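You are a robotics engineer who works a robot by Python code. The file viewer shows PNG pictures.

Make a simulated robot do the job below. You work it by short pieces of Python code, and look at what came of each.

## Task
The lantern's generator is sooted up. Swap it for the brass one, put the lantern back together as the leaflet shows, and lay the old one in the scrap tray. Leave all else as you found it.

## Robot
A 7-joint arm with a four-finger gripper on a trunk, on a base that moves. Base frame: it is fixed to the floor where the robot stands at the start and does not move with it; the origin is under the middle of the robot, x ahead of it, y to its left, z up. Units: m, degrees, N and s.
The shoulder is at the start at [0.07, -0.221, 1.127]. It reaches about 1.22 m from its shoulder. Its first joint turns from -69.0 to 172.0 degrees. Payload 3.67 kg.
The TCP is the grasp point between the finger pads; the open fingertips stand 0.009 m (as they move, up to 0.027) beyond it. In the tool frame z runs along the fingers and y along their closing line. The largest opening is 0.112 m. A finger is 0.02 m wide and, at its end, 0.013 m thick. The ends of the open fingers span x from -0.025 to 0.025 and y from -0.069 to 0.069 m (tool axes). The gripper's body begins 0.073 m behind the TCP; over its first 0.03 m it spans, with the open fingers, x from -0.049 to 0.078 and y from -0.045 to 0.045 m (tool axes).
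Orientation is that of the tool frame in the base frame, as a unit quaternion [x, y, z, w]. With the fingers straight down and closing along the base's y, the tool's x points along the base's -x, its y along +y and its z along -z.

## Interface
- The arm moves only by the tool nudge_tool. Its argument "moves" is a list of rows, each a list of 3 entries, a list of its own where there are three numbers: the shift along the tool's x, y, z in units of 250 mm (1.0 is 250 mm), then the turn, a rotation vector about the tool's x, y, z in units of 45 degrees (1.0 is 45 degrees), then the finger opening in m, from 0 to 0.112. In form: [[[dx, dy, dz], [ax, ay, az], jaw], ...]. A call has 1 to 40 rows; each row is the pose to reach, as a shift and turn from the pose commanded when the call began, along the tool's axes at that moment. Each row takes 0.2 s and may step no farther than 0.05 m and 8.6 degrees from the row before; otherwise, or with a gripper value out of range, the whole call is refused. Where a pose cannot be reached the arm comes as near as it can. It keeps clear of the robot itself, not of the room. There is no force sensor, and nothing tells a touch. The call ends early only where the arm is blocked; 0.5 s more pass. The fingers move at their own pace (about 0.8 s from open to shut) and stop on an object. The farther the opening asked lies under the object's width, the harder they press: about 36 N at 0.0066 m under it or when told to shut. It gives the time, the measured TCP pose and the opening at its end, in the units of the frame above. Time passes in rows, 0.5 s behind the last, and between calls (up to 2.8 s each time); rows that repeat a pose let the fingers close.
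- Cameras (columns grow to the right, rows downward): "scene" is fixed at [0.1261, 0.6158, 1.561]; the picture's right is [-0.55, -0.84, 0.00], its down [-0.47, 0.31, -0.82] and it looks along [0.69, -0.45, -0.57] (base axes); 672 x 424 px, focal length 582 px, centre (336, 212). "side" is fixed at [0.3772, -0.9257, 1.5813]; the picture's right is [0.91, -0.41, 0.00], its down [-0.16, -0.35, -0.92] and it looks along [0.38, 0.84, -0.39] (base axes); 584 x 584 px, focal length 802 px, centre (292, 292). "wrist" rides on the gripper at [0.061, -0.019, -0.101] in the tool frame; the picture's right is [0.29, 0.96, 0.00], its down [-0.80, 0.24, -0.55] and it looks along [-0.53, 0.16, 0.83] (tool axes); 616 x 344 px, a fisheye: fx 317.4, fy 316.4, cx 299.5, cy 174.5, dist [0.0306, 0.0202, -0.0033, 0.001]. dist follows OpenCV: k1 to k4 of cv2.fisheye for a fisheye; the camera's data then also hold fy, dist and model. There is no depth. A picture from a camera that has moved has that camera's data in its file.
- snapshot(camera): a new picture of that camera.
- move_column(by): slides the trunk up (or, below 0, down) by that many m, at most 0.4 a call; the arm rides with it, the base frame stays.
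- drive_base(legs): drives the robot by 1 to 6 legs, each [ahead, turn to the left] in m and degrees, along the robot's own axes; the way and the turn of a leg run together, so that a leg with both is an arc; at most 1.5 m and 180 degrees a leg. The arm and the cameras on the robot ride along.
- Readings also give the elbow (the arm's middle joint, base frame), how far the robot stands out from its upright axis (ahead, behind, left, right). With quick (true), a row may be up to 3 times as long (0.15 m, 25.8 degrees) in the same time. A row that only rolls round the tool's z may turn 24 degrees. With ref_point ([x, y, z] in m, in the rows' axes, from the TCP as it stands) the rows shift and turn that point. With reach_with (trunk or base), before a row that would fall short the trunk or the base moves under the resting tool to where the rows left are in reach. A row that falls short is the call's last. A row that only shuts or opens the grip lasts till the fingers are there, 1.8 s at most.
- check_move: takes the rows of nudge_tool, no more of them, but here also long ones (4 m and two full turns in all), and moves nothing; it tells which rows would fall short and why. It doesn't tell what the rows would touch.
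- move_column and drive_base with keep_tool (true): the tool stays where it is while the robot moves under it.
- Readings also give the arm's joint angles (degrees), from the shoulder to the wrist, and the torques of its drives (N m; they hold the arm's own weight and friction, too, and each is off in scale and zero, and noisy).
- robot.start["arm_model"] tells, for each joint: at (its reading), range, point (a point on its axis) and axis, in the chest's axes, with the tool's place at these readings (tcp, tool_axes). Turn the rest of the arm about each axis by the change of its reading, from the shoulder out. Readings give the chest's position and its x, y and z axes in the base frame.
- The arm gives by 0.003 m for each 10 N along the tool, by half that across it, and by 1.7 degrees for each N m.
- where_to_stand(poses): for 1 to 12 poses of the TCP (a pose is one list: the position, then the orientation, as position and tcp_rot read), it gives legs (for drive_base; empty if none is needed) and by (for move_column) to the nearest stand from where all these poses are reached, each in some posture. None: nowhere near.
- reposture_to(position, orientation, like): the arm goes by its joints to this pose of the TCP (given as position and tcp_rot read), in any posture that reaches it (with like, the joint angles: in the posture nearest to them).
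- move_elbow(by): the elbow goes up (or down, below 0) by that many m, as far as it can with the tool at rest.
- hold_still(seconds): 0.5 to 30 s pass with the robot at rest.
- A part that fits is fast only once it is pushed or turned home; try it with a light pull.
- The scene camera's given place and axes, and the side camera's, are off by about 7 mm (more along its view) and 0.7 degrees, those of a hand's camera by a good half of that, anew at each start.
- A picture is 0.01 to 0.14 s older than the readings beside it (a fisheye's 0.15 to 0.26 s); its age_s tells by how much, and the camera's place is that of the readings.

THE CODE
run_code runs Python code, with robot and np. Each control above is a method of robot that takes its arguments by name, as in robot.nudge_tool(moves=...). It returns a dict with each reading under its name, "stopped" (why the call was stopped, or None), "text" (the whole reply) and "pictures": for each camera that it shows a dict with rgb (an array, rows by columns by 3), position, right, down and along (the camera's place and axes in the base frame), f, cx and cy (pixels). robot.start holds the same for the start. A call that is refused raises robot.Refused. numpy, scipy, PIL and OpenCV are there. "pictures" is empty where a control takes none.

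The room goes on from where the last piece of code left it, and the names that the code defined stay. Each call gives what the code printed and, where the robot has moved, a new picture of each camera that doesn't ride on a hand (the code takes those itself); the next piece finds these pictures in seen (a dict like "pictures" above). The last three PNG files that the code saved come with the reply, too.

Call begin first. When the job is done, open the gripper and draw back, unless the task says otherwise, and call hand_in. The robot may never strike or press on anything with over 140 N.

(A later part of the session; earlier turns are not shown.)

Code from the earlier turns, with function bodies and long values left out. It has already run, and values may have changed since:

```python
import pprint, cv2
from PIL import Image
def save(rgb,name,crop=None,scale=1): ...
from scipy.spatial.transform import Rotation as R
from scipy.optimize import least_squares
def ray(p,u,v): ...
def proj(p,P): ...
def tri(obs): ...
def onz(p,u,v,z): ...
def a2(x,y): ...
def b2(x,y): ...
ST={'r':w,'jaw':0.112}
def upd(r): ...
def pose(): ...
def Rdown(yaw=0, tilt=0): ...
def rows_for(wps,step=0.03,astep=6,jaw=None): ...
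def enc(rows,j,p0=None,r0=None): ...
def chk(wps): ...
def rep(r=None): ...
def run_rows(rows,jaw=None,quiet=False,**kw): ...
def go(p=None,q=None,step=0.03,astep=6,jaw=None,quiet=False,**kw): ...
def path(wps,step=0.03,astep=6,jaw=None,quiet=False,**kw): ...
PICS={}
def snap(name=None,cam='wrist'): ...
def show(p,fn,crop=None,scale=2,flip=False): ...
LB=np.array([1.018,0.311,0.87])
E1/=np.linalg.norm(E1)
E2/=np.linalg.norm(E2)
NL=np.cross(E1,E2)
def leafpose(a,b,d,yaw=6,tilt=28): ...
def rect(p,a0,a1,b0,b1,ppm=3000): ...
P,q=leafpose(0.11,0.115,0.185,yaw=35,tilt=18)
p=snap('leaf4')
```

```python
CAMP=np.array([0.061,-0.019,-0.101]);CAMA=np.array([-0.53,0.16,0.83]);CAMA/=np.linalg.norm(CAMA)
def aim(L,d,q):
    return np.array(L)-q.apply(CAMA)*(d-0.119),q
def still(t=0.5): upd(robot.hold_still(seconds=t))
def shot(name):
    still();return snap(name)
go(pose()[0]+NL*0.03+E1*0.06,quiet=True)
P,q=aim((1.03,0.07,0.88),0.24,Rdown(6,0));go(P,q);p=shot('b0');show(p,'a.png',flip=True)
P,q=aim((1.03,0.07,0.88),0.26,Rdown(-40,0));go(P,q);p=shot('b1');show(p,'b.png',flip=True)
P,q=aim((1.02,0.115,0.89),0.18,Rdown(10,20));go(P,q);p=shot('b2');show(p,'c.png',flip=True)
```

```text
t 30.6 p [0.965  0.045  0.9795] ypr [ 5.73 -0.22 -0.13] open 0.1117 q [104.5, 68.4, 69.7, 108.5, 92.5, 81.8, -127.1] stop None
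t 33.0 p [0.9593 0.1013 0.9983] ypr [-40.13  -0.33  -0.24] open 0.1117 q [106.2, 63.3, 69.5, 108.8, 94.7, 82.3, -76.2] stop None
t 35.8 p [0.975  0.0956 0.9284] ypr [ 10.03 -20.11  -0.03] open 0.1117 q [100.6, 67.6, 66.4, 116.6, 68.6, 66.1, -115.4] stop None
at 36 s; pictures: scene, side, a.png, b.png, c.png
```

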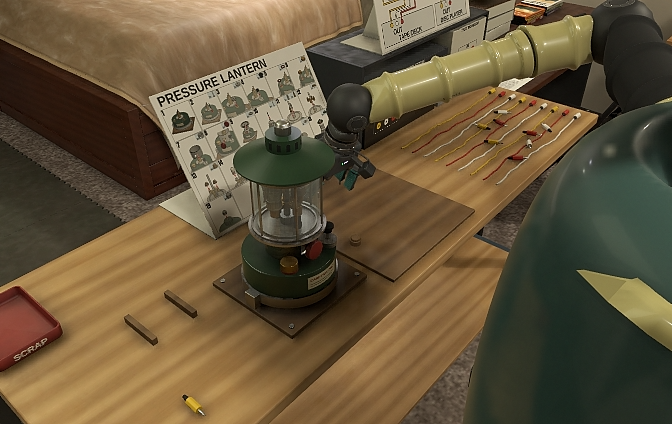

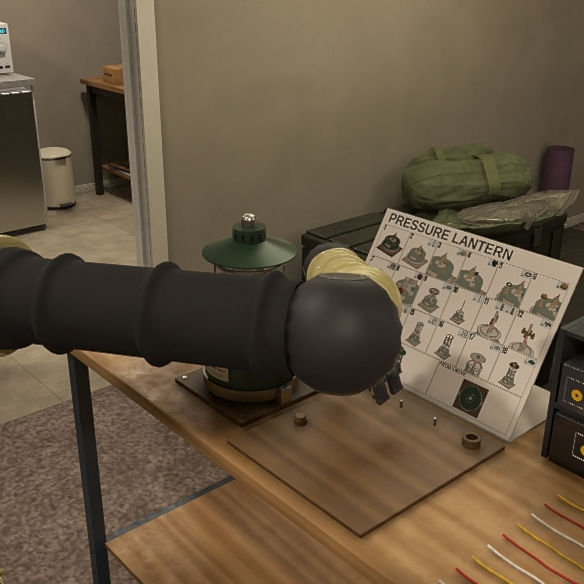

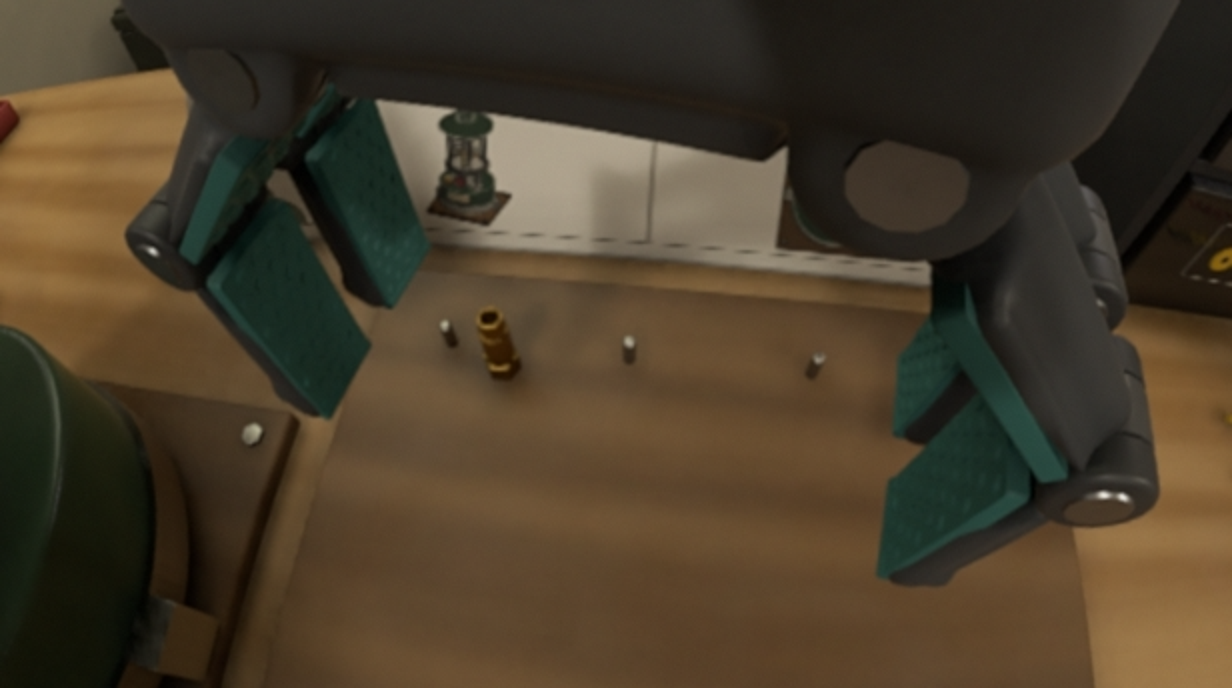

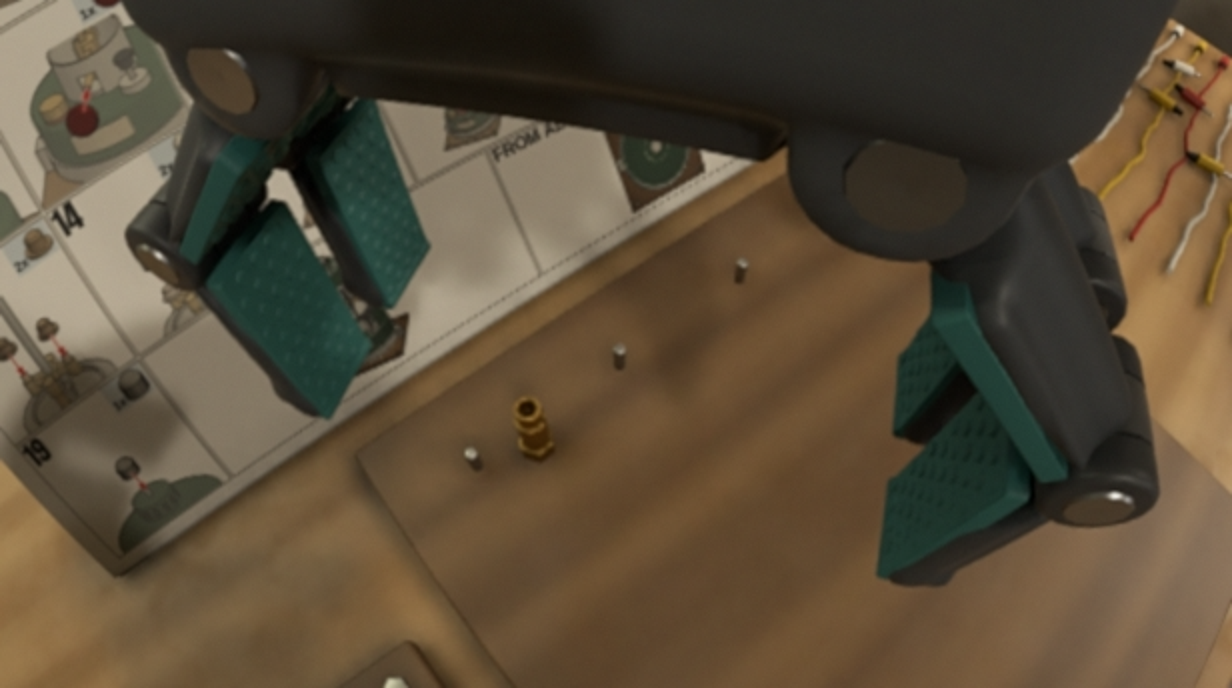

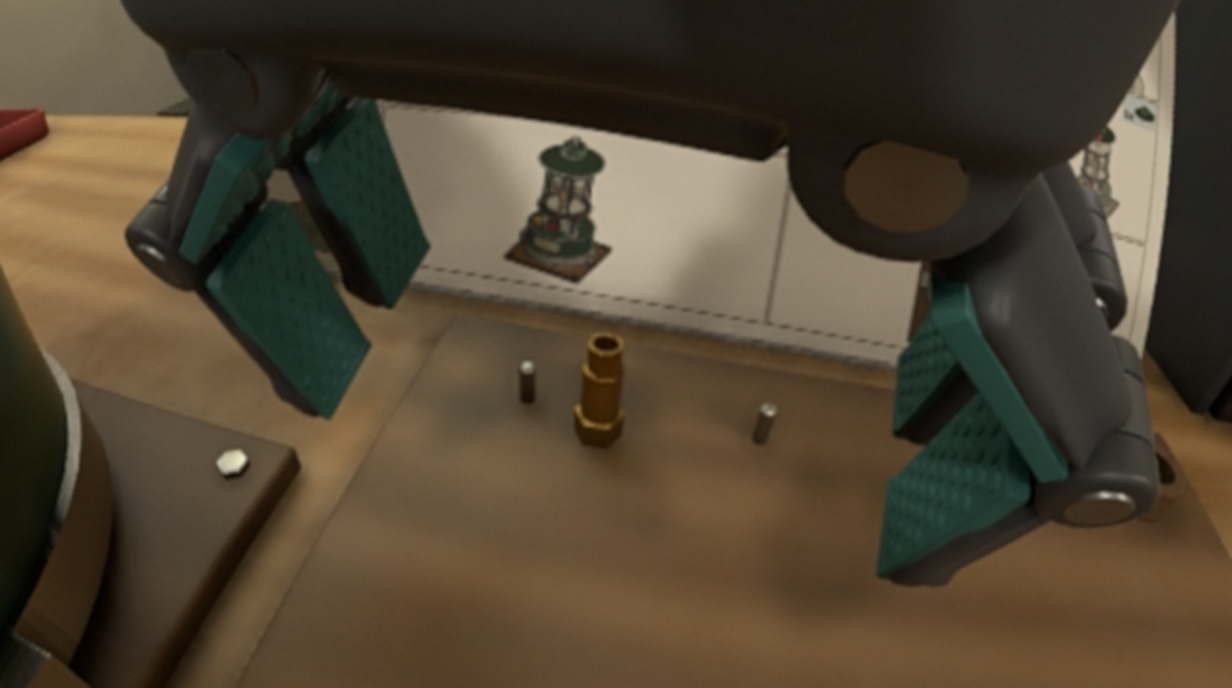

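```python
go((0.99,0.03,1.0),Rdown(0,5),quiet=True)
P,q=aim((1.02,-0.02,0.87),0.27,Rdown(-85,0));go(P,q);p=shot('c0');show(p,'a.png',flip=True)
P,q=aim((0.93,0.02,0.87),0.28,Rdown(-150,0));go(P,q);p=shot('c1');show(p,'b.png',flip=True)
go((1.0,0.02,1.02),quiet=True)
P,q=aim((0.93,0.07,0.87),0.27,Rdown(-215,0));print(P);go(P,q);p=shot('c2');show(p,'c.png',flip=True)
```

```text
t 40.9 p [0.99   0.0544 0.9936] ypr [-85.22  -0.41   0.06] open 0.1117 q [106.1, 65.6, 68.2, 104.7, 94.4, 81.7, -37.5] stop None
t 43.9 p [0.9892 0.0862 1.003 ] ypr [-150.09    0.06   -0.22] open 0.1117 q [107.2, 62.7, 67.8, 104.3, 96.1, 81.4, 29.5] stop None
[1.0096 0.0438 0.9956]
t 48.8 p [1.0094 0.0414 0.9946] ypr [144.98  -0.14  -0.07] open 0.1117 q [108.9, 65.1, 65.2, 101.7, 96.2, 80.9, 89.5] stop None
at 49 s; pictures: scene, side, a.png, b.png, c.png
```

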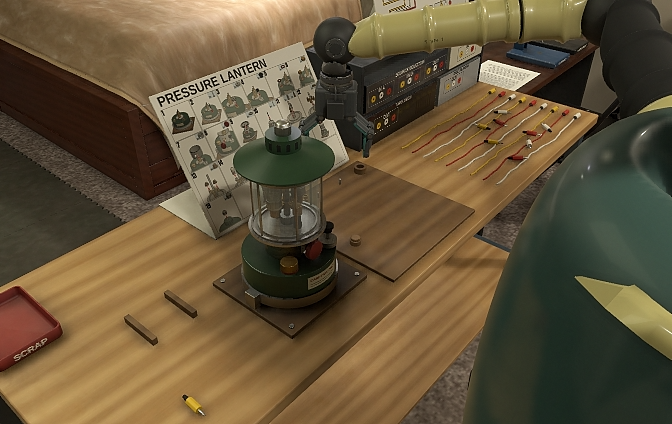

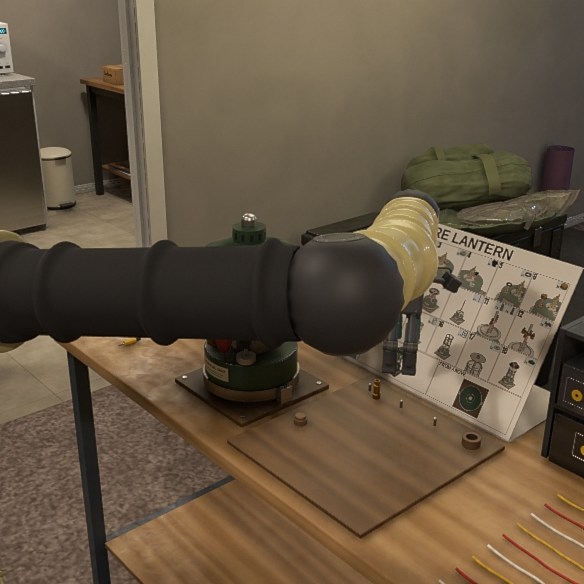

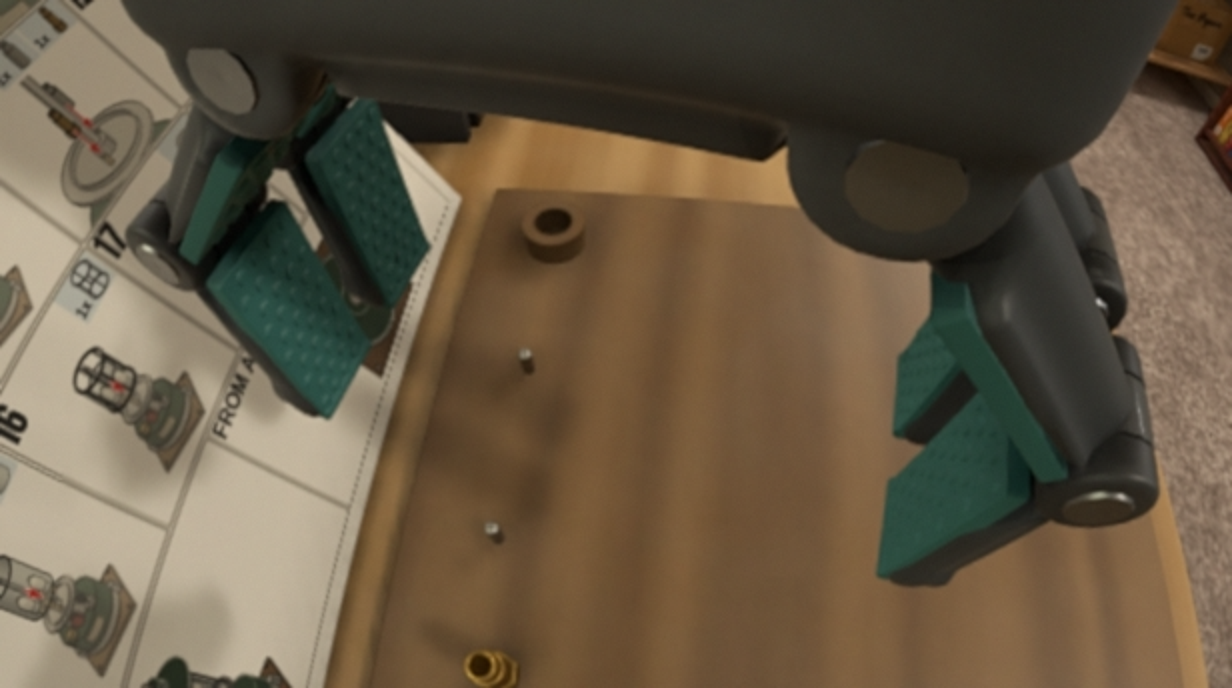

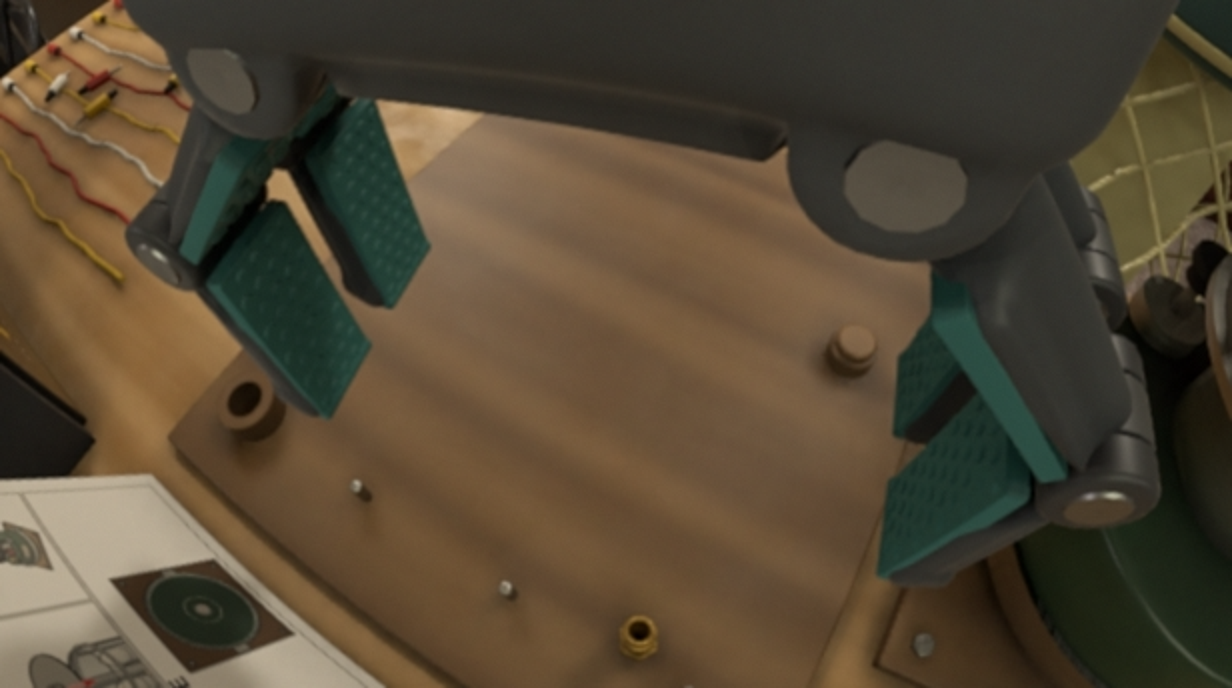

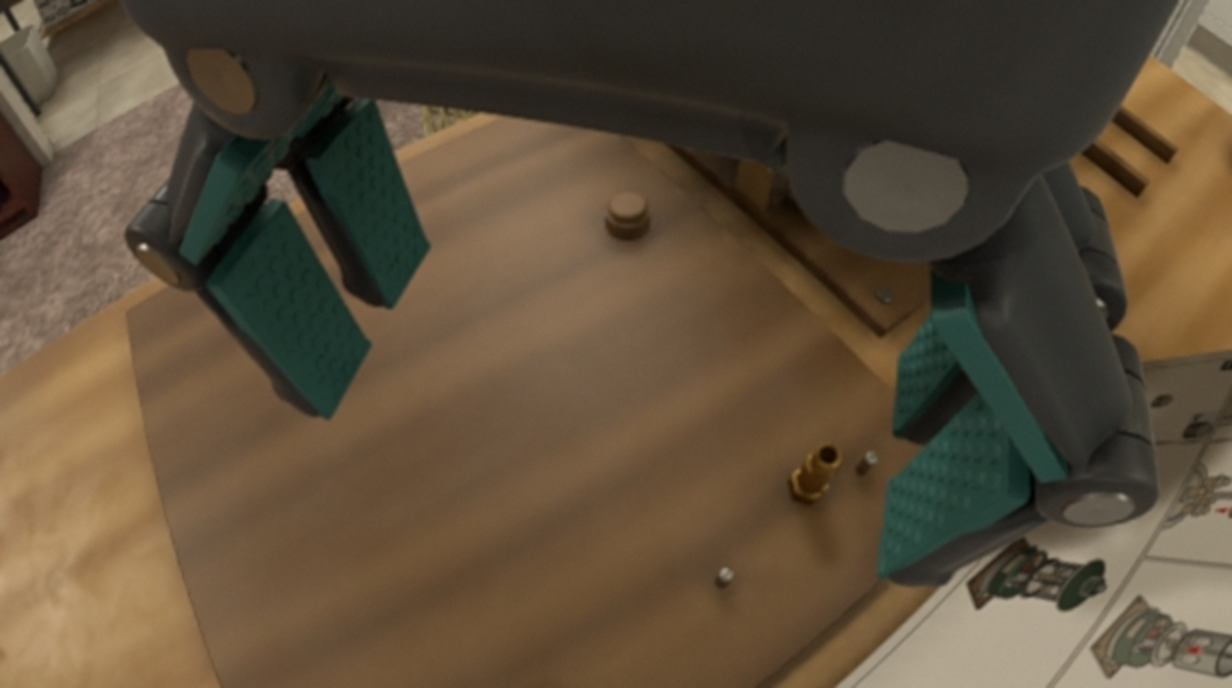

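```python
def fl(X,Y): return ((1232-X)/2-0.5,(688-Y)/2-0.5)
OBS={'pin1':{'b0':(446,325),'b1':(471,454),'b2':(527,367),'c2':(871,457)},
'gen':{'b0':(488,316),'b1':(527,407),'b2':(605,343),'c0':(482,663),'c1':(639,629),'c2':(829,455)},
'pin2':{'b0':(629,342),'b1':(619,350),'b2':(768,410),'c0':(491,528),'c1':(505,588),'c2':(726,575)},
'pin3':{'b0':(818,358),'b1':(742,264),'c0':(525,355),'c1':(356,486)},
'ring':{'c0':(552,219),'c1':(243,398)},'peg':{'c1':(856,340),'c2':(627,206)},
'scrBR':{'b0':(252,433),'b2':(232,462),'c1':(924,645),'c2':(885,296)},
'brdBR':{'c0':(497,189),'c1':(169,438)},'plBR':{'b0':(298,419),'b1':(412,642),'b2':(294,449),'c1':(877,664),'c2':(881,331)}}
TR={k:{n:fl(*xy) for n,xy in v.items()} for k,v in OBS.items()}
# gripper mask (open fingers), drawn in the flipped 2x picture
poly=np.array([(105,0),(150,70),(175,120),(150,190),(115,230),(140,285),(200,310),(280,410),(330,430),(385,345),(375,318),(400,315),(440,250),(395,115),(765,175),(785,165),(800,230),(860,268),(920,275),(920,320),(885,365),(885,440),(870,480),(868,585),(940,598),(1050,530),(1130,535),(1170,500),(1150,340),(1135,310),(1120,220),(1085,160),(1190,0)])
m=np.full((688,1232),255,np.uint8);cv2.fillPoly(m,[poly],0);MASK=cv2.resize(m[::-1,::-1],(616,344),interpolation=cv2.INTER_NEAREST)
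MASK[:3]=0;MASK[-3:]=0;MASK[:,:3]=0;MASK[:,-3:]=0
ppm=1500;a,b=np.meshgrid(np.arange(0,0.413,1/ppm),np.arange(0.297,0,-1/ppm));G=LB+a[...,None]*E1+b[...,None]*E2
RE={}
for n in ['leaf0','leaf1','leaf2','leaf3','leaf4','b0','b1','b2','c0','c1','c2']:
    p=PICS[n];uv=proj(p,G).astype(np.float32)
    g=cv2.remap(cv2.cvtColor(p['rgb'],cv2.COLOR_RGB2GRAY),uv[...,0],uv[...,1],cv2.INTER_CUBIC).astype(np.float32)
    g=np.log(g+5);g=cv2.GaussianBlur(g,(0,0),1.0)-cv2.GaussianBlur(g,(0,0),5)
    RE[n]=(g,cv2.erode(cv2.remap(MASK,uv[...,0],uv[...,1],cv2.INTER_NEAREST),np.ones((7,7)))>0)
h=15;sr=12;used=[];k=0
for ref in ['leaf4','leaf3','leaf2','leaf1','b2']:
    g,mk=RE[ref]
    cs=cv2.goodFeaturesToTrack(g,60,0.08,22,mask=cv2.erode(mk.astype(np.uint8),np.ones((2*h+1,2*h+1))),blockSize=15)
    for c in cs[:,0].astype(int):
        x,y=c
        if min(x,y)<h+sr or x>=g.shape[1]-h-sr or y>=g.shape[0]-h-sr or any(np.hypot(x-u,y-v)<18 for u,v in used): continue
        T=g[y-h:y+h+1,x-h:x+h+1];tr={ref:tuple(proj(PICS[ref],G[y,x]))}
        for n,(g2,m2) in RE.items():
            if n==ref: continue
            res=cv2.matchTemplate(g2[y-h-sr:y+h+sr+1,x-h-sr:x+h+sr+1],T,cv2.TM_CCOEFF_NORMED)
            j,i=np.unravel_index(res.argmax(),res.shape)
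            if res[j,i]<0.85 or min(i,j)==0 or max(i,j)==2*sr or not m2[y+j-sr-h:y+j-sr+h+1,x+i-sr-h:x+i-sr+h+1].all(): continue
            dx=0.5*(res[j,i-1]-res[j,i+1])/(res[j,i-1]-2*res[j,i]+res[j,i+1]);dy=0.5*(res[j-1,i]-res[j+1,i])/(res[j-1,i]-2*res[j,i]+res[j+1,i])
            tr[n]=tuple(proj(PICS[n],G[y,x]+E1*(i-sr+dx)/ppm-E2*(j-sr+dy)/ppm))
        if len(tr)>=3: TR['L%d'%k]=tr;k+=1;used.append((x,y))
print(k,{n:sum(n in t for t in TR.values()) for n in RE})
def corr(p,c):
    M=np.stack([p['right'],p['down'],p['along']],1);M=R.from_matrix(M).as_matrix()
    q=dict(p);q['position']=np.array(p['position'])+M@c[:3]
    M=M@R.from_rotvec(c[3:6]).as_matrix();q['right'],q['down'],q['along']=M.T
    return q
def ba(TR,sp=0.0004,sa=np.radians(0.08)):
    names=sorted({n for t in TR.values() for n in t});keys=list(TR)
    X0=np.array([tri([(PICS[n],*uv) for n,uv in TR[k].items()])[0] for k in keys])
    idx={n:([i for i,k in enumerate(keys) if n in TR[k]],np.array([TR[k][n] for k in keys if n in TR[k]])) for n in names}
    N=len(names)
    def f(x):
        X=x[6+6*N:].reshape(-1,3);o=[]
        for i,n in enumerate(names):
            e=x[6+6*i:12+6*i]
            o.append(((proj(corr(PICS[n],x[:6]+e),X[idx[n][0]])-idx[n][1])/0.4).ravel());o.append(e[:3]/sp);o.append(e[3:]/sa)
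        return np.concatenate(o)
    r=least_squares(f,np.r_[np.zeros(6+6*N),X0.ravel()],loss='soft_l1',x_scale=1e-3)
    C=np.linalg.inv(r.jac.T@r.jac)
    print('cal mm',r.x[:3]*1e3,'deg',np.degrees(r.x[3:6]),'sd',np.sqrt(np.diag(C))[:3]*1e3,np.degrees(np.sqrt(np.diag(C))[3:6]),'rms',np.sqrt(np.mean(r.fun**2)))
    for i,n in enumerate(names): print(n,np.round(r.x[6+6*i:9+6*i]*1e3,2),np.round(np.degrees(r.x[9+6*i:12+6*i]),2))
    return r.x[:6],dict(zip(keys,r.x[6+6*N:].reshape(-1,3)))
CAL,PT=ba(TR)
for k in OBS: print(k,PT[k])
```

```text
54 {'leaf0': 49, 'leaf1': 49, 'leaf2': 32, 'leaf3': 38, 'leaf4': 21, 'b0': 9, 'b1': 10, 'b2': 8, 'c0': 9, 'c1': 8, 'c2': 8}
cal mm [-1.0237  3.7813 -1.8718] deg [ 0.0128 -0.4885  0.2787] sd [0.4621 0.84   0.8375] [0.1062 0.1085 0.1096] rms 0.5320537114109106
b0 [-0.13 -0.07  0.14] [ 0.01 -0.01  0.01]
b1 [ 0.21 -0.06 -0.37] [0.03 0.04 0.07]
b2 [-0.84 -0.19  0.14] [ 0.   -0.02 -0.1 ]
c0 [ 0.48  0.27 -0.19] [-0.02  0.04  0.05]
c1 [-0.23  0.1   0.18] [-0.03 -0.01 -0.02]
c2 [ 0.03  0.07 -0.05] [-0.06 -0.03  0.02]
leaf0 [-0.16 -0.25  0.15] [ 0.06 -0.08  0.04]
leaf1 [ 0.75 -0.26  0.12] [ 0.05  0.05 -0.02]
leaf2 [-0.08  0.25 -0.4 ] [-0.02  0.02 -0.01]
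leaf3 [-0.44 -0.21  0.04] [ 0.03 -0.08 -0.04]
leaf4 [0.6  0.51 0.06] [-0.04  0.06 -0.02]
pin1 [1.0123 0.1414 0.881 ]
gen [1.011  0.1157 0.9021]
pin2 [1.0339 0.0707 0.88  ]
pin3 [ 1.0551 -0.0004  0.8794]
ring [ 1.0764 -0.0714  0.8823]
peg [0.8549 0.0944 0.8809]
scrBR [0.9388 0.1975 0.8712]
brdBR [ 1.1239 -0.0964  0.8647]
plBR [0.9546 0.1873 0.8668]
at 49 s; pictures: none, as the robot has not moved
```

```python
AM=robot.start['arm_model']
AT=np.array(AM['at']);AP=np.array(AM['point']);AX=np.array(AM['axis']);AX/=np.linalg.norm(AX,axis=1)[:,None];RNG=np.array(AM['range'])
T0R=R.from_matrix(np.array(AM['tool_axes']).T)
def fk(q,chest=None):
    r=ST['r'];C=R.from_matrix(np.array(r['chest axes']).T).as_matrix();c=np.array(r['chest position'])+(0 if chest is None else np.array(chest))
    M=C.copy();t=c.copy();pts=[];axs=[]
    for i in range(7):
        pts.append(M@AP[i]+t);axs.append(M@AX[i])
        Ri=R.from_rotvec(AX[i]*np.radians(q[i]-AT[i])).as_matrix()
        t=t+M@(AP[i]-Ri@AP[i]);M=M@Ri
    return M@np.array(AM['tcp'])+t,R.from_matrix(M)*T0R,np.array(pts),np.array(axs)
def ik(p,rq,q0,chest=None,it=30):
    q=np.array(q0,float)
    for _ in range(it):
        pp,rr,pts,axs=fk(q,chest)
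        e=np.r_[p-pp,0.3*(rq*rr.inv()).as_rotvec()]
        if np.linalg.norm(e)<1e-4: break
        J=np.r_[np.cross(axs,pp-pts).T,0.3*axs.T]
        dq=np.degrees(J.T@np.linalg.solve(J@J.T+1e-4*np.eye(6),e));dq*=min(1,15/np.abs(dq).max())
        q=np.clip(q+dq,RNG[:,0],RNG[:,1])
    return q,np.linalg.norm(e)
LC=np.array([0.8315,0.2525]);TZ=0.860
U=np.array([0.958,0.287,0]);V=np.array([-0.287,0.958,0]);Z=np.array([0,0,1.])
def dcyl(P,c,r,z0,z1):
    a=np.hypot(P[:,0]-c[0],P[:,1]-c[1])-r;b=np.maximum(z0-P[:,2],P[:,2]-z1)
    return np.hypot(np.maximum(a,0),np.maximum(b,0))+np.minimum(np.maximum(a,b),0)
def dbox(P,o,A,lo,hi):
    Q=(P-o)@np.array(A).T;d=np.maximum(np.array(lo)-Q,Q-np.array(hi))
    return np.linalg.norm(np.maximum(d,0),axis=1)+np.minimum(d.max(1),0)
OB={'fount':lambda P:dcyl(P,LC,0.082,0.8,0.945),'globe':lambda P:dcyl(P,LC,0.062,0.9,1.13),'hood':lambda P:dcyl(P,LC,0.076,1.12,1.155),'top':lambda P:dcyl(P,LC,0.028,1.12,1.19),
'leaf':lambda P:dbox(P,LB,[E1,E2,NL],[0,0,-0.1],[0.413,0.297,0]),'table':lambda P:dbox(P,np.array([0.547,0.63,TZ]),[U,V,Z],[0,-1.48,-0.05],[0.7,0,0.005]),
'av':lambda P:dbox(P,np.array([1.145,-0.14,TZ]),[U,V,Z],[0,-0.6,0],[0.3,0,0.16]),'av2':lambda P:dbox(P,np.array([1.145,-0.14,TZ]),[U,V,Z],[0.0,-0.5,0],[0.3,-0.08,0.5])}
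def hand_pts(j):
    H=[]
    for sx in(-1,1):
        for sy in(-1,1):
            zt=0.027-0.018*(j/0.112)**2
            for z in np.linspace(zt-0.006,zt-0.04,4): H+= [(sx*0.019,sy*(j/2+0.0065),z,0.007),(sx*0.011,sy*(j/2+0.0065),z,0.007)]
            for t in np.linspace(0,1,4): H.append((sx*0.015,sy*((j/2+0.012)*(1-t)+0.03*t),(zt-0.045)*(1-t)-0.073*t,0.013))
            for z in(-0.088,-0.11,-0.135): H.append((sx*0.034,sy*0.03,z,0.017))
    H+=[(0.07,-0.02,-0.107,0.025),(0,0,-0.09,0.017),(0,0,-0.165,0.045),(0,0,-0.221,0.062)]
    return np.array(H)
def clear(wps,jaw=None,chest=None,q0=None,skip=(),start=None):
    j=ST['jaw'] if jaw is None else jaw
    q=np.array(ST['r']['joint angles'] if q0 is None else q0);H=hand_pts(j);best={};worst=0
    for p,r in (rows_for(wps,0.025,6) if start is None else [(np.array(a,float),b) for a,b in wps]):
        q,e=ik(p,r,q,chest);worst=max(worst,e);_,_,pts,_=fk(q,chest)
        t=np.linspace(0,1,12)[:,None]
        A=np.r_[pts[1]+(pts[3]-pts[1])*t,pts[3]+(pts[5]-pts[3])*t];ra=np.r_[np.full(11,0.065),0.085,0.085,np.full(11,0.055)]
        for nm,(P,rad) in {'hand':(p+r.apply(H[:,:3]),H[:,3]),'arm':(A,ra)}.items():
            for k,f in OB.items():
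                if k in skip: continue
                best[nm+':'+k]=min(best.get(nm+':'+k,9),(f(P)-rad).min())
    print('clear',{k:round(float(v),3) for k,v in best.items() if v<0.05},'ikerr',round(worst,4),'q',np.round(q),'elbow',np.round(pts[3],2))
    return min(best.values()),q
pp,rr,pts,_=fk(ST['r']['joint angles']);print(pp,pose()[0],pts[3],ST['r']['elbow'],pts[1])
for n in ['b0','b1','b2','c0','c1','c2']:
    p=PICS[n];t,r=p['tcp'];print(n,r.inv().apply(p['position']-t),r.inv().apply(p['along']))
clear([((1.0,0.02,1.02),Rdown(-100)),((0.95,-0.02,1.1),Rdown(0)),((0.9,0.0,1.1),Rdown(60,25)),aim((*LC,1.04),0.26,Rdown(80,50))])
```

```text
[1.0082 0.0413 0.9972] [1.0091 0.0412 0.995 ] [ 0.7014 -0.3235  1.289 ] [0.6986, -0.3219, 1.2887] [0.3202 0.026  1.2234]
b0 [ 0.0613 -0.0184 -0.1018] [-0.5312  0.1576  0.8325]
b1 [ 0.0613 -0.0191 -0.1005] [-0.5335  0.1584  0.8309]
b2 [ 0.0626 -0.0177 -0.1008] [-0.5301  0.1619  0.8324]
c0 [ 0.062  -0.0194 -0.0998] [-0.5284  0.1578  0.8343]
c1 [ 0.0624 -0.0182 -0.102 ] [-0.5279  0.1591  0.8343]
c2 [ 0.0608 -0.0181 -0.1023] [-0.5288  0.157   0.8341]
clear {} ikerr 0.202 q [ 108.   90.   69.  130.  111.   42. -172.] elbow [ 0.53 -0.45  1.22]
at 49 s; pictures: none, as the robot has not moved
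```

```python
wp=[((0.98,0.0,1.1),Rdown(-130)),((0.93,-0.03,1.2),Rdown(-40)),((0.85,-0.03,1.22),Rdown(10))]
c,_=clear(wp)
if c>0.03:
    path(wp)
    upd(robot.drive_base(legs=[[-0.08,0]]));rep()
    upd(robot.move_column(by=0.06));rep()
    for yaw,tilt in[(55,50),(16,50),(-25,50),(-60,45)]:
        clear([((0.68,0.03,1.2),Rdown(30,30)),aim((*LC,1.04),0.25,Rdown(yaw,tilt))])
```

```text
clear {} ikerr 0.0001 q [ 123.   79.   80.  118.  107.  107. -129.] elbow [ 0.6  -0.41  1.29]
t 58.3 p [ 0.8487 -0.0265  1.2195] ypr [ 9.52 -0.22 -0.13] open 0.1117 q [124.9, 79.3, 78.5, 118.8, 106.8, 106.7, -128.3] stop None
t 59.4 p [ 0.7769 -0.0529  1.2186] ypr [ 9.52 -0.1  -0.12] open 0.1117 q [124.9, 79.3, 78.5, 118.8, 106.7, 106.7, -128.3] stop None
t 60.8 p [ 0.7753 -0.0547  1.2812] ypr [ 9.4  -0.1  -0.12] open 0.1117 q [125.4, 79.2, 78.2, 118.6, 107.0, 106.9, -128.3] stop None
clear {} ikerr 0.0311 q [ 105.   82.   62.  137.   55.   34. -145.] elbow [ 0.52 -0.45  1.29]
clear {} ikerr 0.0785 q [100.  59.  64. 144.  28.  84. -78.] elbow [ 0.67 -0.3   1.32]
clear {'hand:globe': 0.039, 'hand:hood': 0.029} ikerr 0.0659 q [ 99.  29.  70. 131.  58. 115. -35.] elbow [ 0.76 -0.05  1.34]
clear {'hand:globe': 0.001, 'hand:hood': -0.011, 'hand:top': 0.035} ikerr 0.045 q [102.  19.  70. 108.  85. 115. -15.] elbow [0.76 0.04 1.37]
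at 61 s; pictures: scene, side
```

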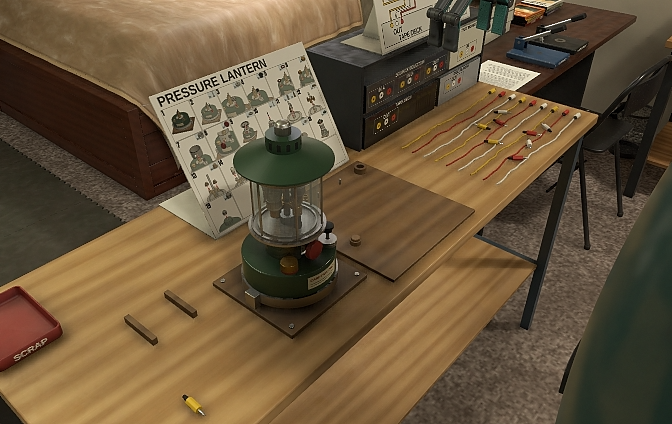

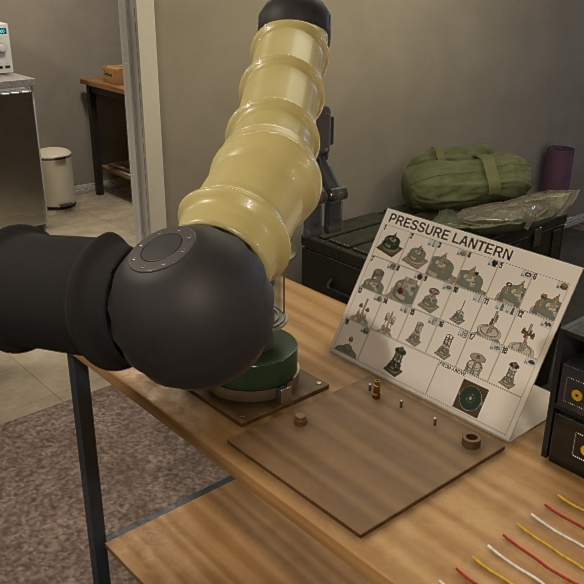

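```python
upd(robot.drive_base(legs=[[-0.07,0]]));rep()
wp=[((0.72,0.03,1.2),Rdown(35,30)),aim((*LC,1.04),0.25,Rdown(55,50))]
c,_=clear(wp)
if c>0.02:
    path(wp);p=shot('l0');show(p,'a.png',flip=True)
    wp=[aim((*LC,1.12),0.24,Rdown(50,45))]
    c,_=clear(wp)
    if c>0.015:
        path(wp);p=shot('l1');show(p,'b.png',flip=True)
```

```text
t 62.4 p [ 0.7097 -0.0783  1.281 ] ypr [ 9.4  -0.1  -0.12] open 0.1117 q [125.4, 79.1, 78.2, 118.6, 107.0, 106.9, -128.3] stop None
clear {} ikerr 0.0 q [ 101.   76.   67.  128.   60.   32. -148.] elbow [ 0.5  -0.44  1.3 ]
t 65.6 p [0.777  0.1344 1.0563] ypr [ 55.37 -50.19  -0.31] open 0.1117 q [103.7, 76.2, 64.5, 128.2, 60.1, 32.0, -147.9] stop None
clear {'hand:globe': 0.043, 'hand:hood': 0.027} ikerr 0.0 q [ 112.   73.   69.  129.   70.   46. -145.] elbow [ 0.51 -0.42  1.33]
t 67.4 p [0.7684 0.1509 1.1452] ypr [ 50.08 -44.69   0.15] open 0.1117 q [113.4, 72.8, 67.4, 129.8, 70.6, 46.2, -144.1] stop None
at 68 s; pictures: scene, side, a.png, b.png
```

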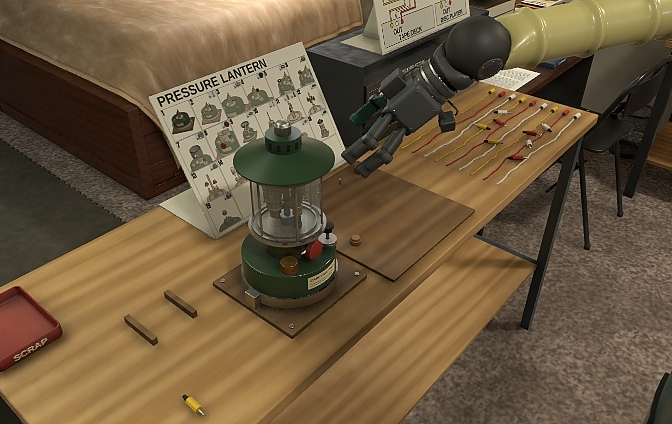

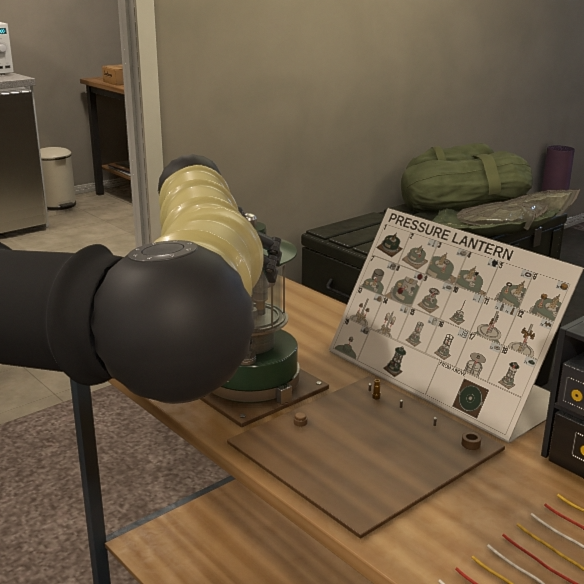

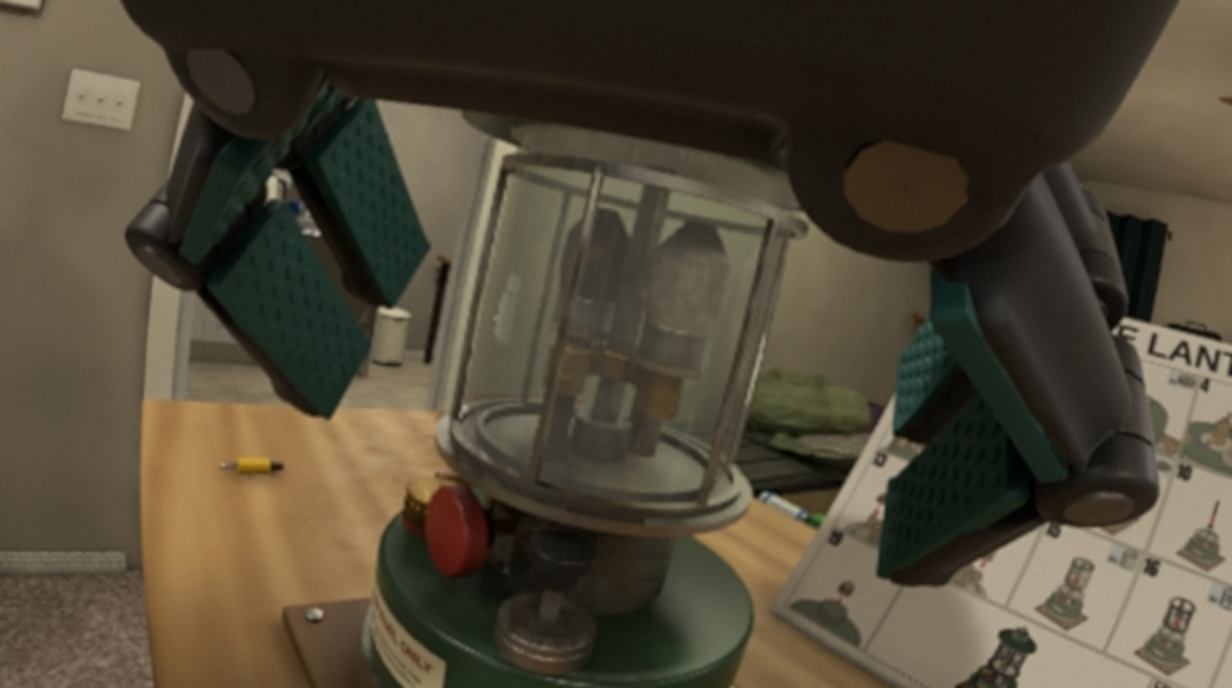

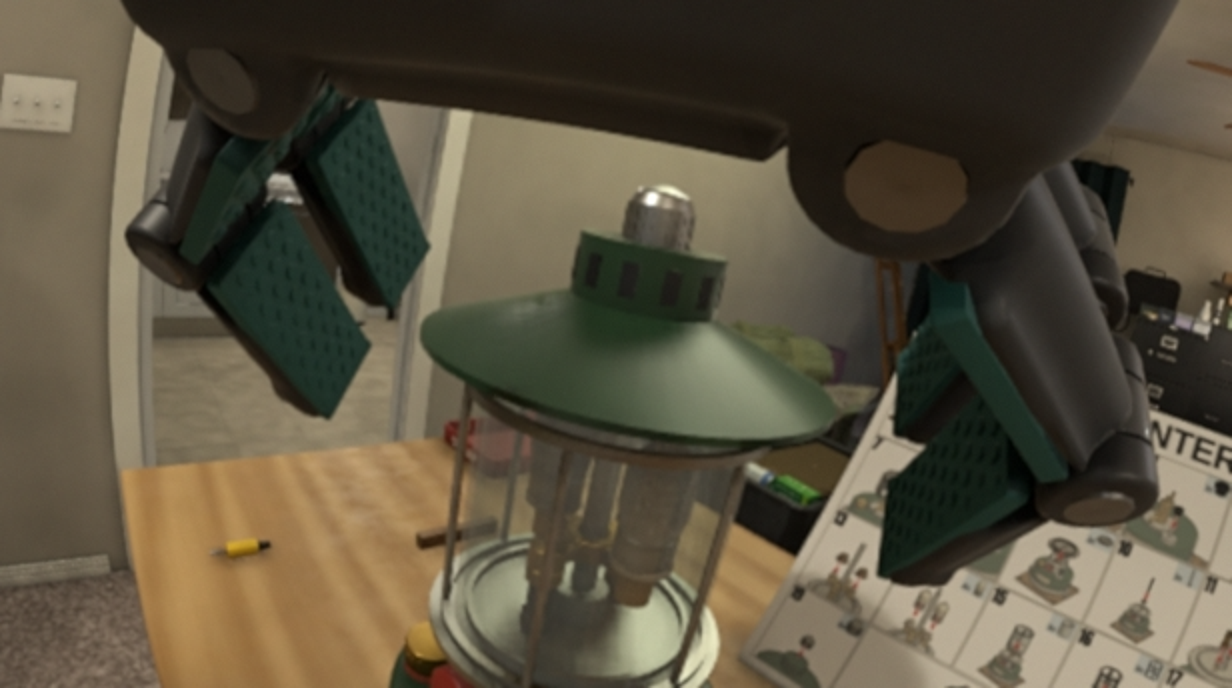

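```python
from PIL import ImageDraw
def C(n): return corr(PICS[n],CAL) if PICS[n].get('model')=='fisheye' else PICS[n]
def plane(p,o,ea,eb,ar,br,ppm,grid=0.01,gain=1.0,lab=(0,0),marks=()):
    a,b=np.meshgrid(np.arange(ar[0],ar[1],1/ppm),np.arange(br[1],br[0],-1/ppm))
    uv=proj(p,np.array(o)+a[...,None]*ea+b[...,None]*eb).astype(np.float32)
    im=cv2.remap(p['rgb'],uv[...,0],uv[...,1],cv2.INTER_CUBIC)
    im=Image.fromarray((255*np.clip(im/255.*gain,0,1)**0.8).astype(np.uint8));d=ImageDraw.Draw(im,'RGBA')
    if grid:
        for k in range(int(np.ceil(ar[0]/grid)),int(np.floor(ar[1]/grid))+1):
            x=(k*grid-ar[0])*ppm;d.line([(x,0),(x,im.height)],fill=(0,255,255,110 if k==0 else 45));d.text((x+2,2),'%d'%round((k*grid+lab[0])*1000),fill=(255,255,0,255))
        for k in range(int(np.ceil(br[0]/grid)),int(np.floor(br[1]/grid))+1):
            y=(br[1]-k*grid)*ppm;d.line([(0,y),(im.width,y)],fill=(0,255,255,110 if k==0 else 45));d.text((2,y-11),'%d'%round((k*grid+lab[1])*1000),fill=(255,255,0,255))
    return im
def vview(n,c,hw,z0,z1,ppm=4000,**kw):
    p=C(n) if isinstance(n,str) else n
    d=np.r_[np.array(c[:2])-p['position'][:2],0];D=np.linalg.norm(d);d/=D;e=np.cross(d,Z)
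    print(n if isinstance(n,str) else '','right',e[:2],'az',round(np.degrees(np.arctan2(d[1],d[0])),1),'D',round(D,4),'camz',round(p['position'][2],4))
    return plane(p,[c[0],c[1],0],e,Z,(-hw,hw),(z0,z1),ppm,**kw)
def tview(n,c,z,hw,ppm=4000,**kw):
    p=C(n) if isinstance(n,str) else n
    return plane(p,[c[0],c[1],z],np.array([0,-1.,0]),np.array([1.,0,0]),(-hw,hw),(-hw,hw),ppm,**kw)
def hcat(ims,fn):
    o=Image.new('RGB',(sum(i.width+6 for i in ims),max(i.height for i in ims)));x=0
    for i in ims: o.paste(i,(x,0));x+=i.width+6
    o.save(fn)
for nm,wp in [('l2',[aim((*LC,1.13),0.27,Rdown(30,42)),aim((*LC,1.13),0.25,Rdown(5,40))]),('l3',[aim((*LC,1.13),0.27,Rdown(-12,35)),aim((*LC,1.14),0.25,Rdown(-35,30))])]:
    c,_=clear(wp)
    if c>0.015: path(wp);shot(nm)
hcat([vview(n,LC,0.085,1.05,1.2,3000) for n in['l1','l2','l3'] if n in PICS],'a.png')
hcat([vview('l0',LC,0.085,0.93,1.14,5000,gain=1.3)],'b.png')
```

```text
clear {'hand:hood': 0.035} ikerr 0.0 q [115.  50.  71. 134.  62.  86. -79.] elbow [ 0.62 -0.26  1.42]
t 70.1 p [0.7116 0.2225 1.1669] ypr [  4.95 -39.66  -0.2 ] open 0.1117 q [114.1, 49.7, 72.0, 134.0, 62.2, 86.1, -79.3] stop None
clear {'hand:hood': 0.043} ikerr 0.0 q [113.  32.  77. 114.  85. 103. -48.] elbow [ 0.67 -0.11  1.45]
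t 73.0 p [0.7264 0.3023 1.2006] ypr [-35.3  -30.33   0.29] open 0.1117 q [118.1, 30.9, 70.9, 113.7, 88.1, 97.8, -47.6] stop None
l1 right [ 0.8538 -0.5206] az 58.6 D 0.2363 camz 1.1781
l2 right [ 0.2485 -0.9686] az 14.4 D 0.2366 camz 1.2105
l3 right [-0.4245 -0.9054] az -25.1 D 0.2202 camz 1.2619
l0 right [ 0.9052 -0.4249] az 64.9 D 0.2496 camz 1.0778
at 74 s; pictures: scene, side, a.png, b.png
```

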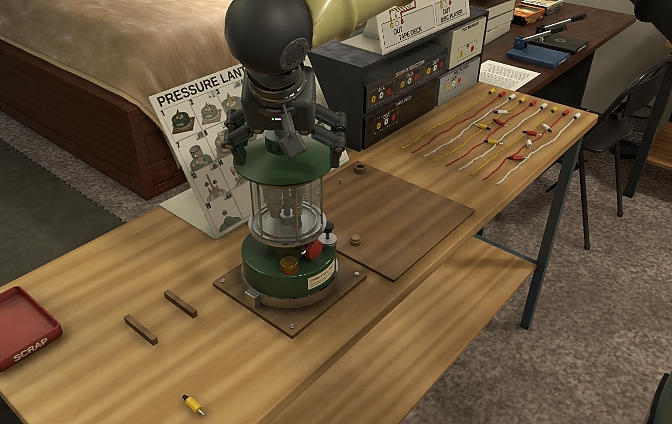

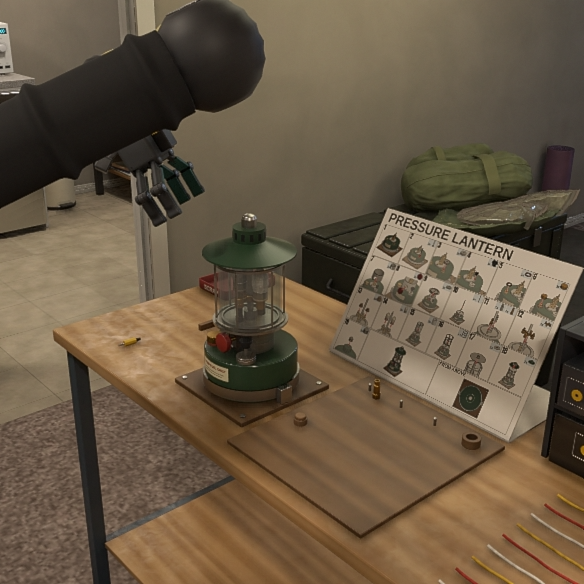

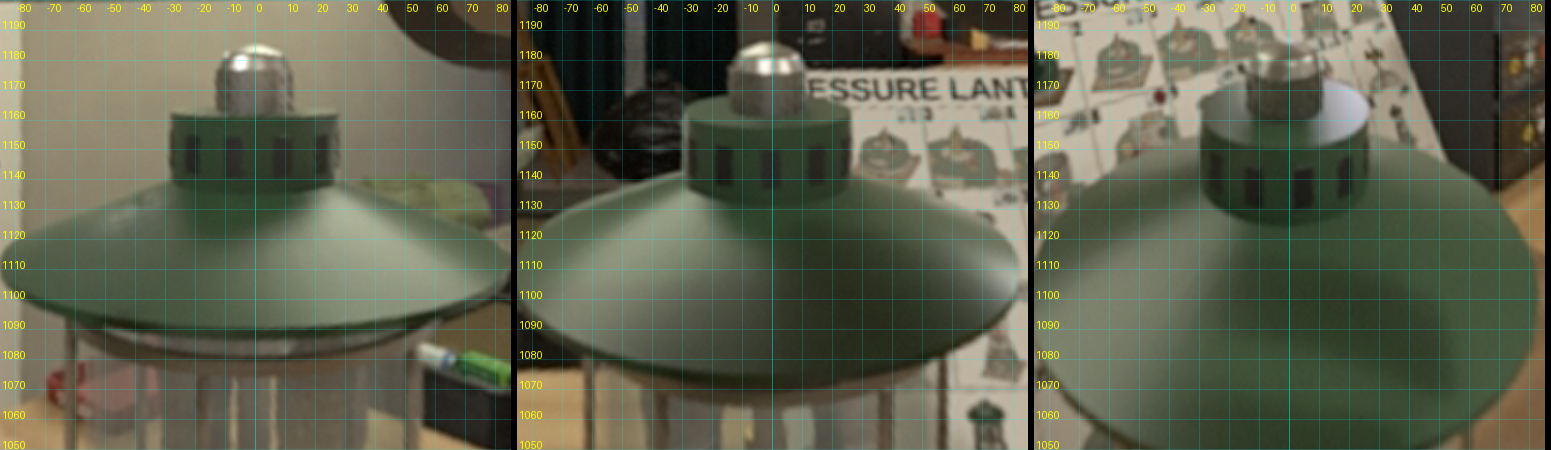

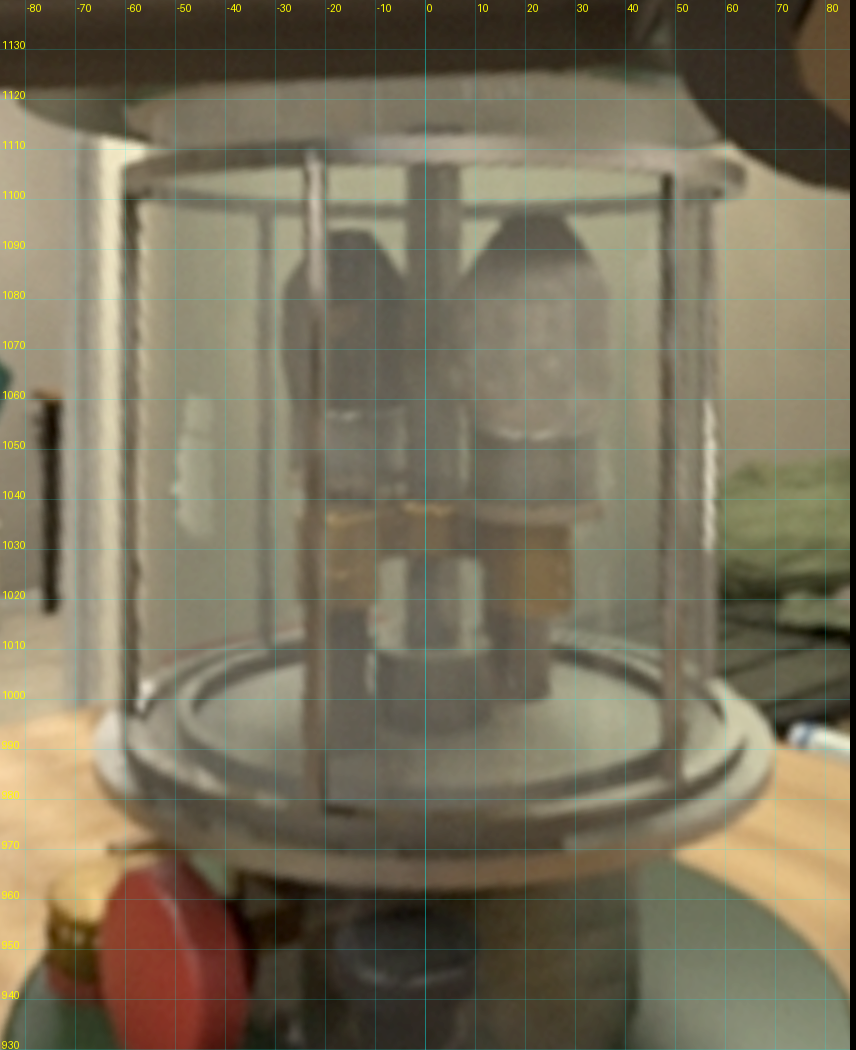

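```python
LC=np.array([0.8324,0.2541])
OB['hood']=lambda P:dcyl(P,LC,0.082,1.108,1.14)
def jaw(j,n=1,quiet=False):
    ST['jaw']=j
    r=upd(robot.nudge_tool(moves=[[[0,0,0],[0,0,0],float(j)]]*n))
    if not quiet: rep()
    return r['opening']
go(pose()[0]+np.array([-0.02,0,0.06]),Rdown(-20,15))
def toolcam(p=None):
    # wrist camera in the tool frame, with the fitted mounting error
    ps=[q for n,q in PICS.items() if q.get('model')=='fisheye' and 'tcp' in q][:15]
    pos=np.mean([q['tcp'][1].inv().apply(q['position']-q['tcp'][0]) for q in ps],0)
    M=R.from_matrix([q['tcp'][1].inv().as_matrix()@np.stack([q['right'],q['down'],q['along']],1) for q in ps]).mean().as_matrix()
    o=dict(ps[0]);o['position']=pos;o['right'],o['down'],o['along']=M.T
    return o
TC0=toolcam();print(TC0['position'],TC0['right'],TC0['down'],TC0['along'])
def TCv(p):
    o=corr(TC0,CAL);o['rgb']=p['rgb'];return o
print(TCv(p)['position'])
ims=[]
for j in [0.112,0.08,0.055,0.025,0.012,0.0]:
    o=jaw(j,quiet=True);p=shot('j%d'%(j*1000));print(j,o,ST['r']['opening'])
    ims.append(plane(TCv(p),[0.025,0,0],np.array([0,-1.,0]),np.array([0,0,-1.]),(-0.075,0.075) if j>0.05 else(-0.04,0.04),(-0.035,0.05),3500,gain=1.5))
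hcat(ims[:3],'a.png');hcat(ims[3:],'b.png');show(p,'c.png',flip=True)
```

```text
t 75.4 p [0.7065 0.3007 1.2618] ypr [-19.99 -14.9    0.18] open 0.1117 q [118.9, 37.2, 78.7, 112.6, 99.7, 93.1, -67.7] stop None
[ 0.0616 -0.0185 -0.1008] [0.2878 0.9577 0.0006] [-0.7975  0.24   -0.5534] [-0.5302  0.1588  0.8329]
[ 0.0593 -0.0189 -0.1044]
0.112 0.1117 0.1117
0.08 0.08 0.08
0.055 0.0548 0.0548
0.025 0.0249 0.0249
0.012 0.0118 0.0118
0.0 0.0 0.0
at 82 s; pictures: scene, side, a.png, b.png, c.png
```

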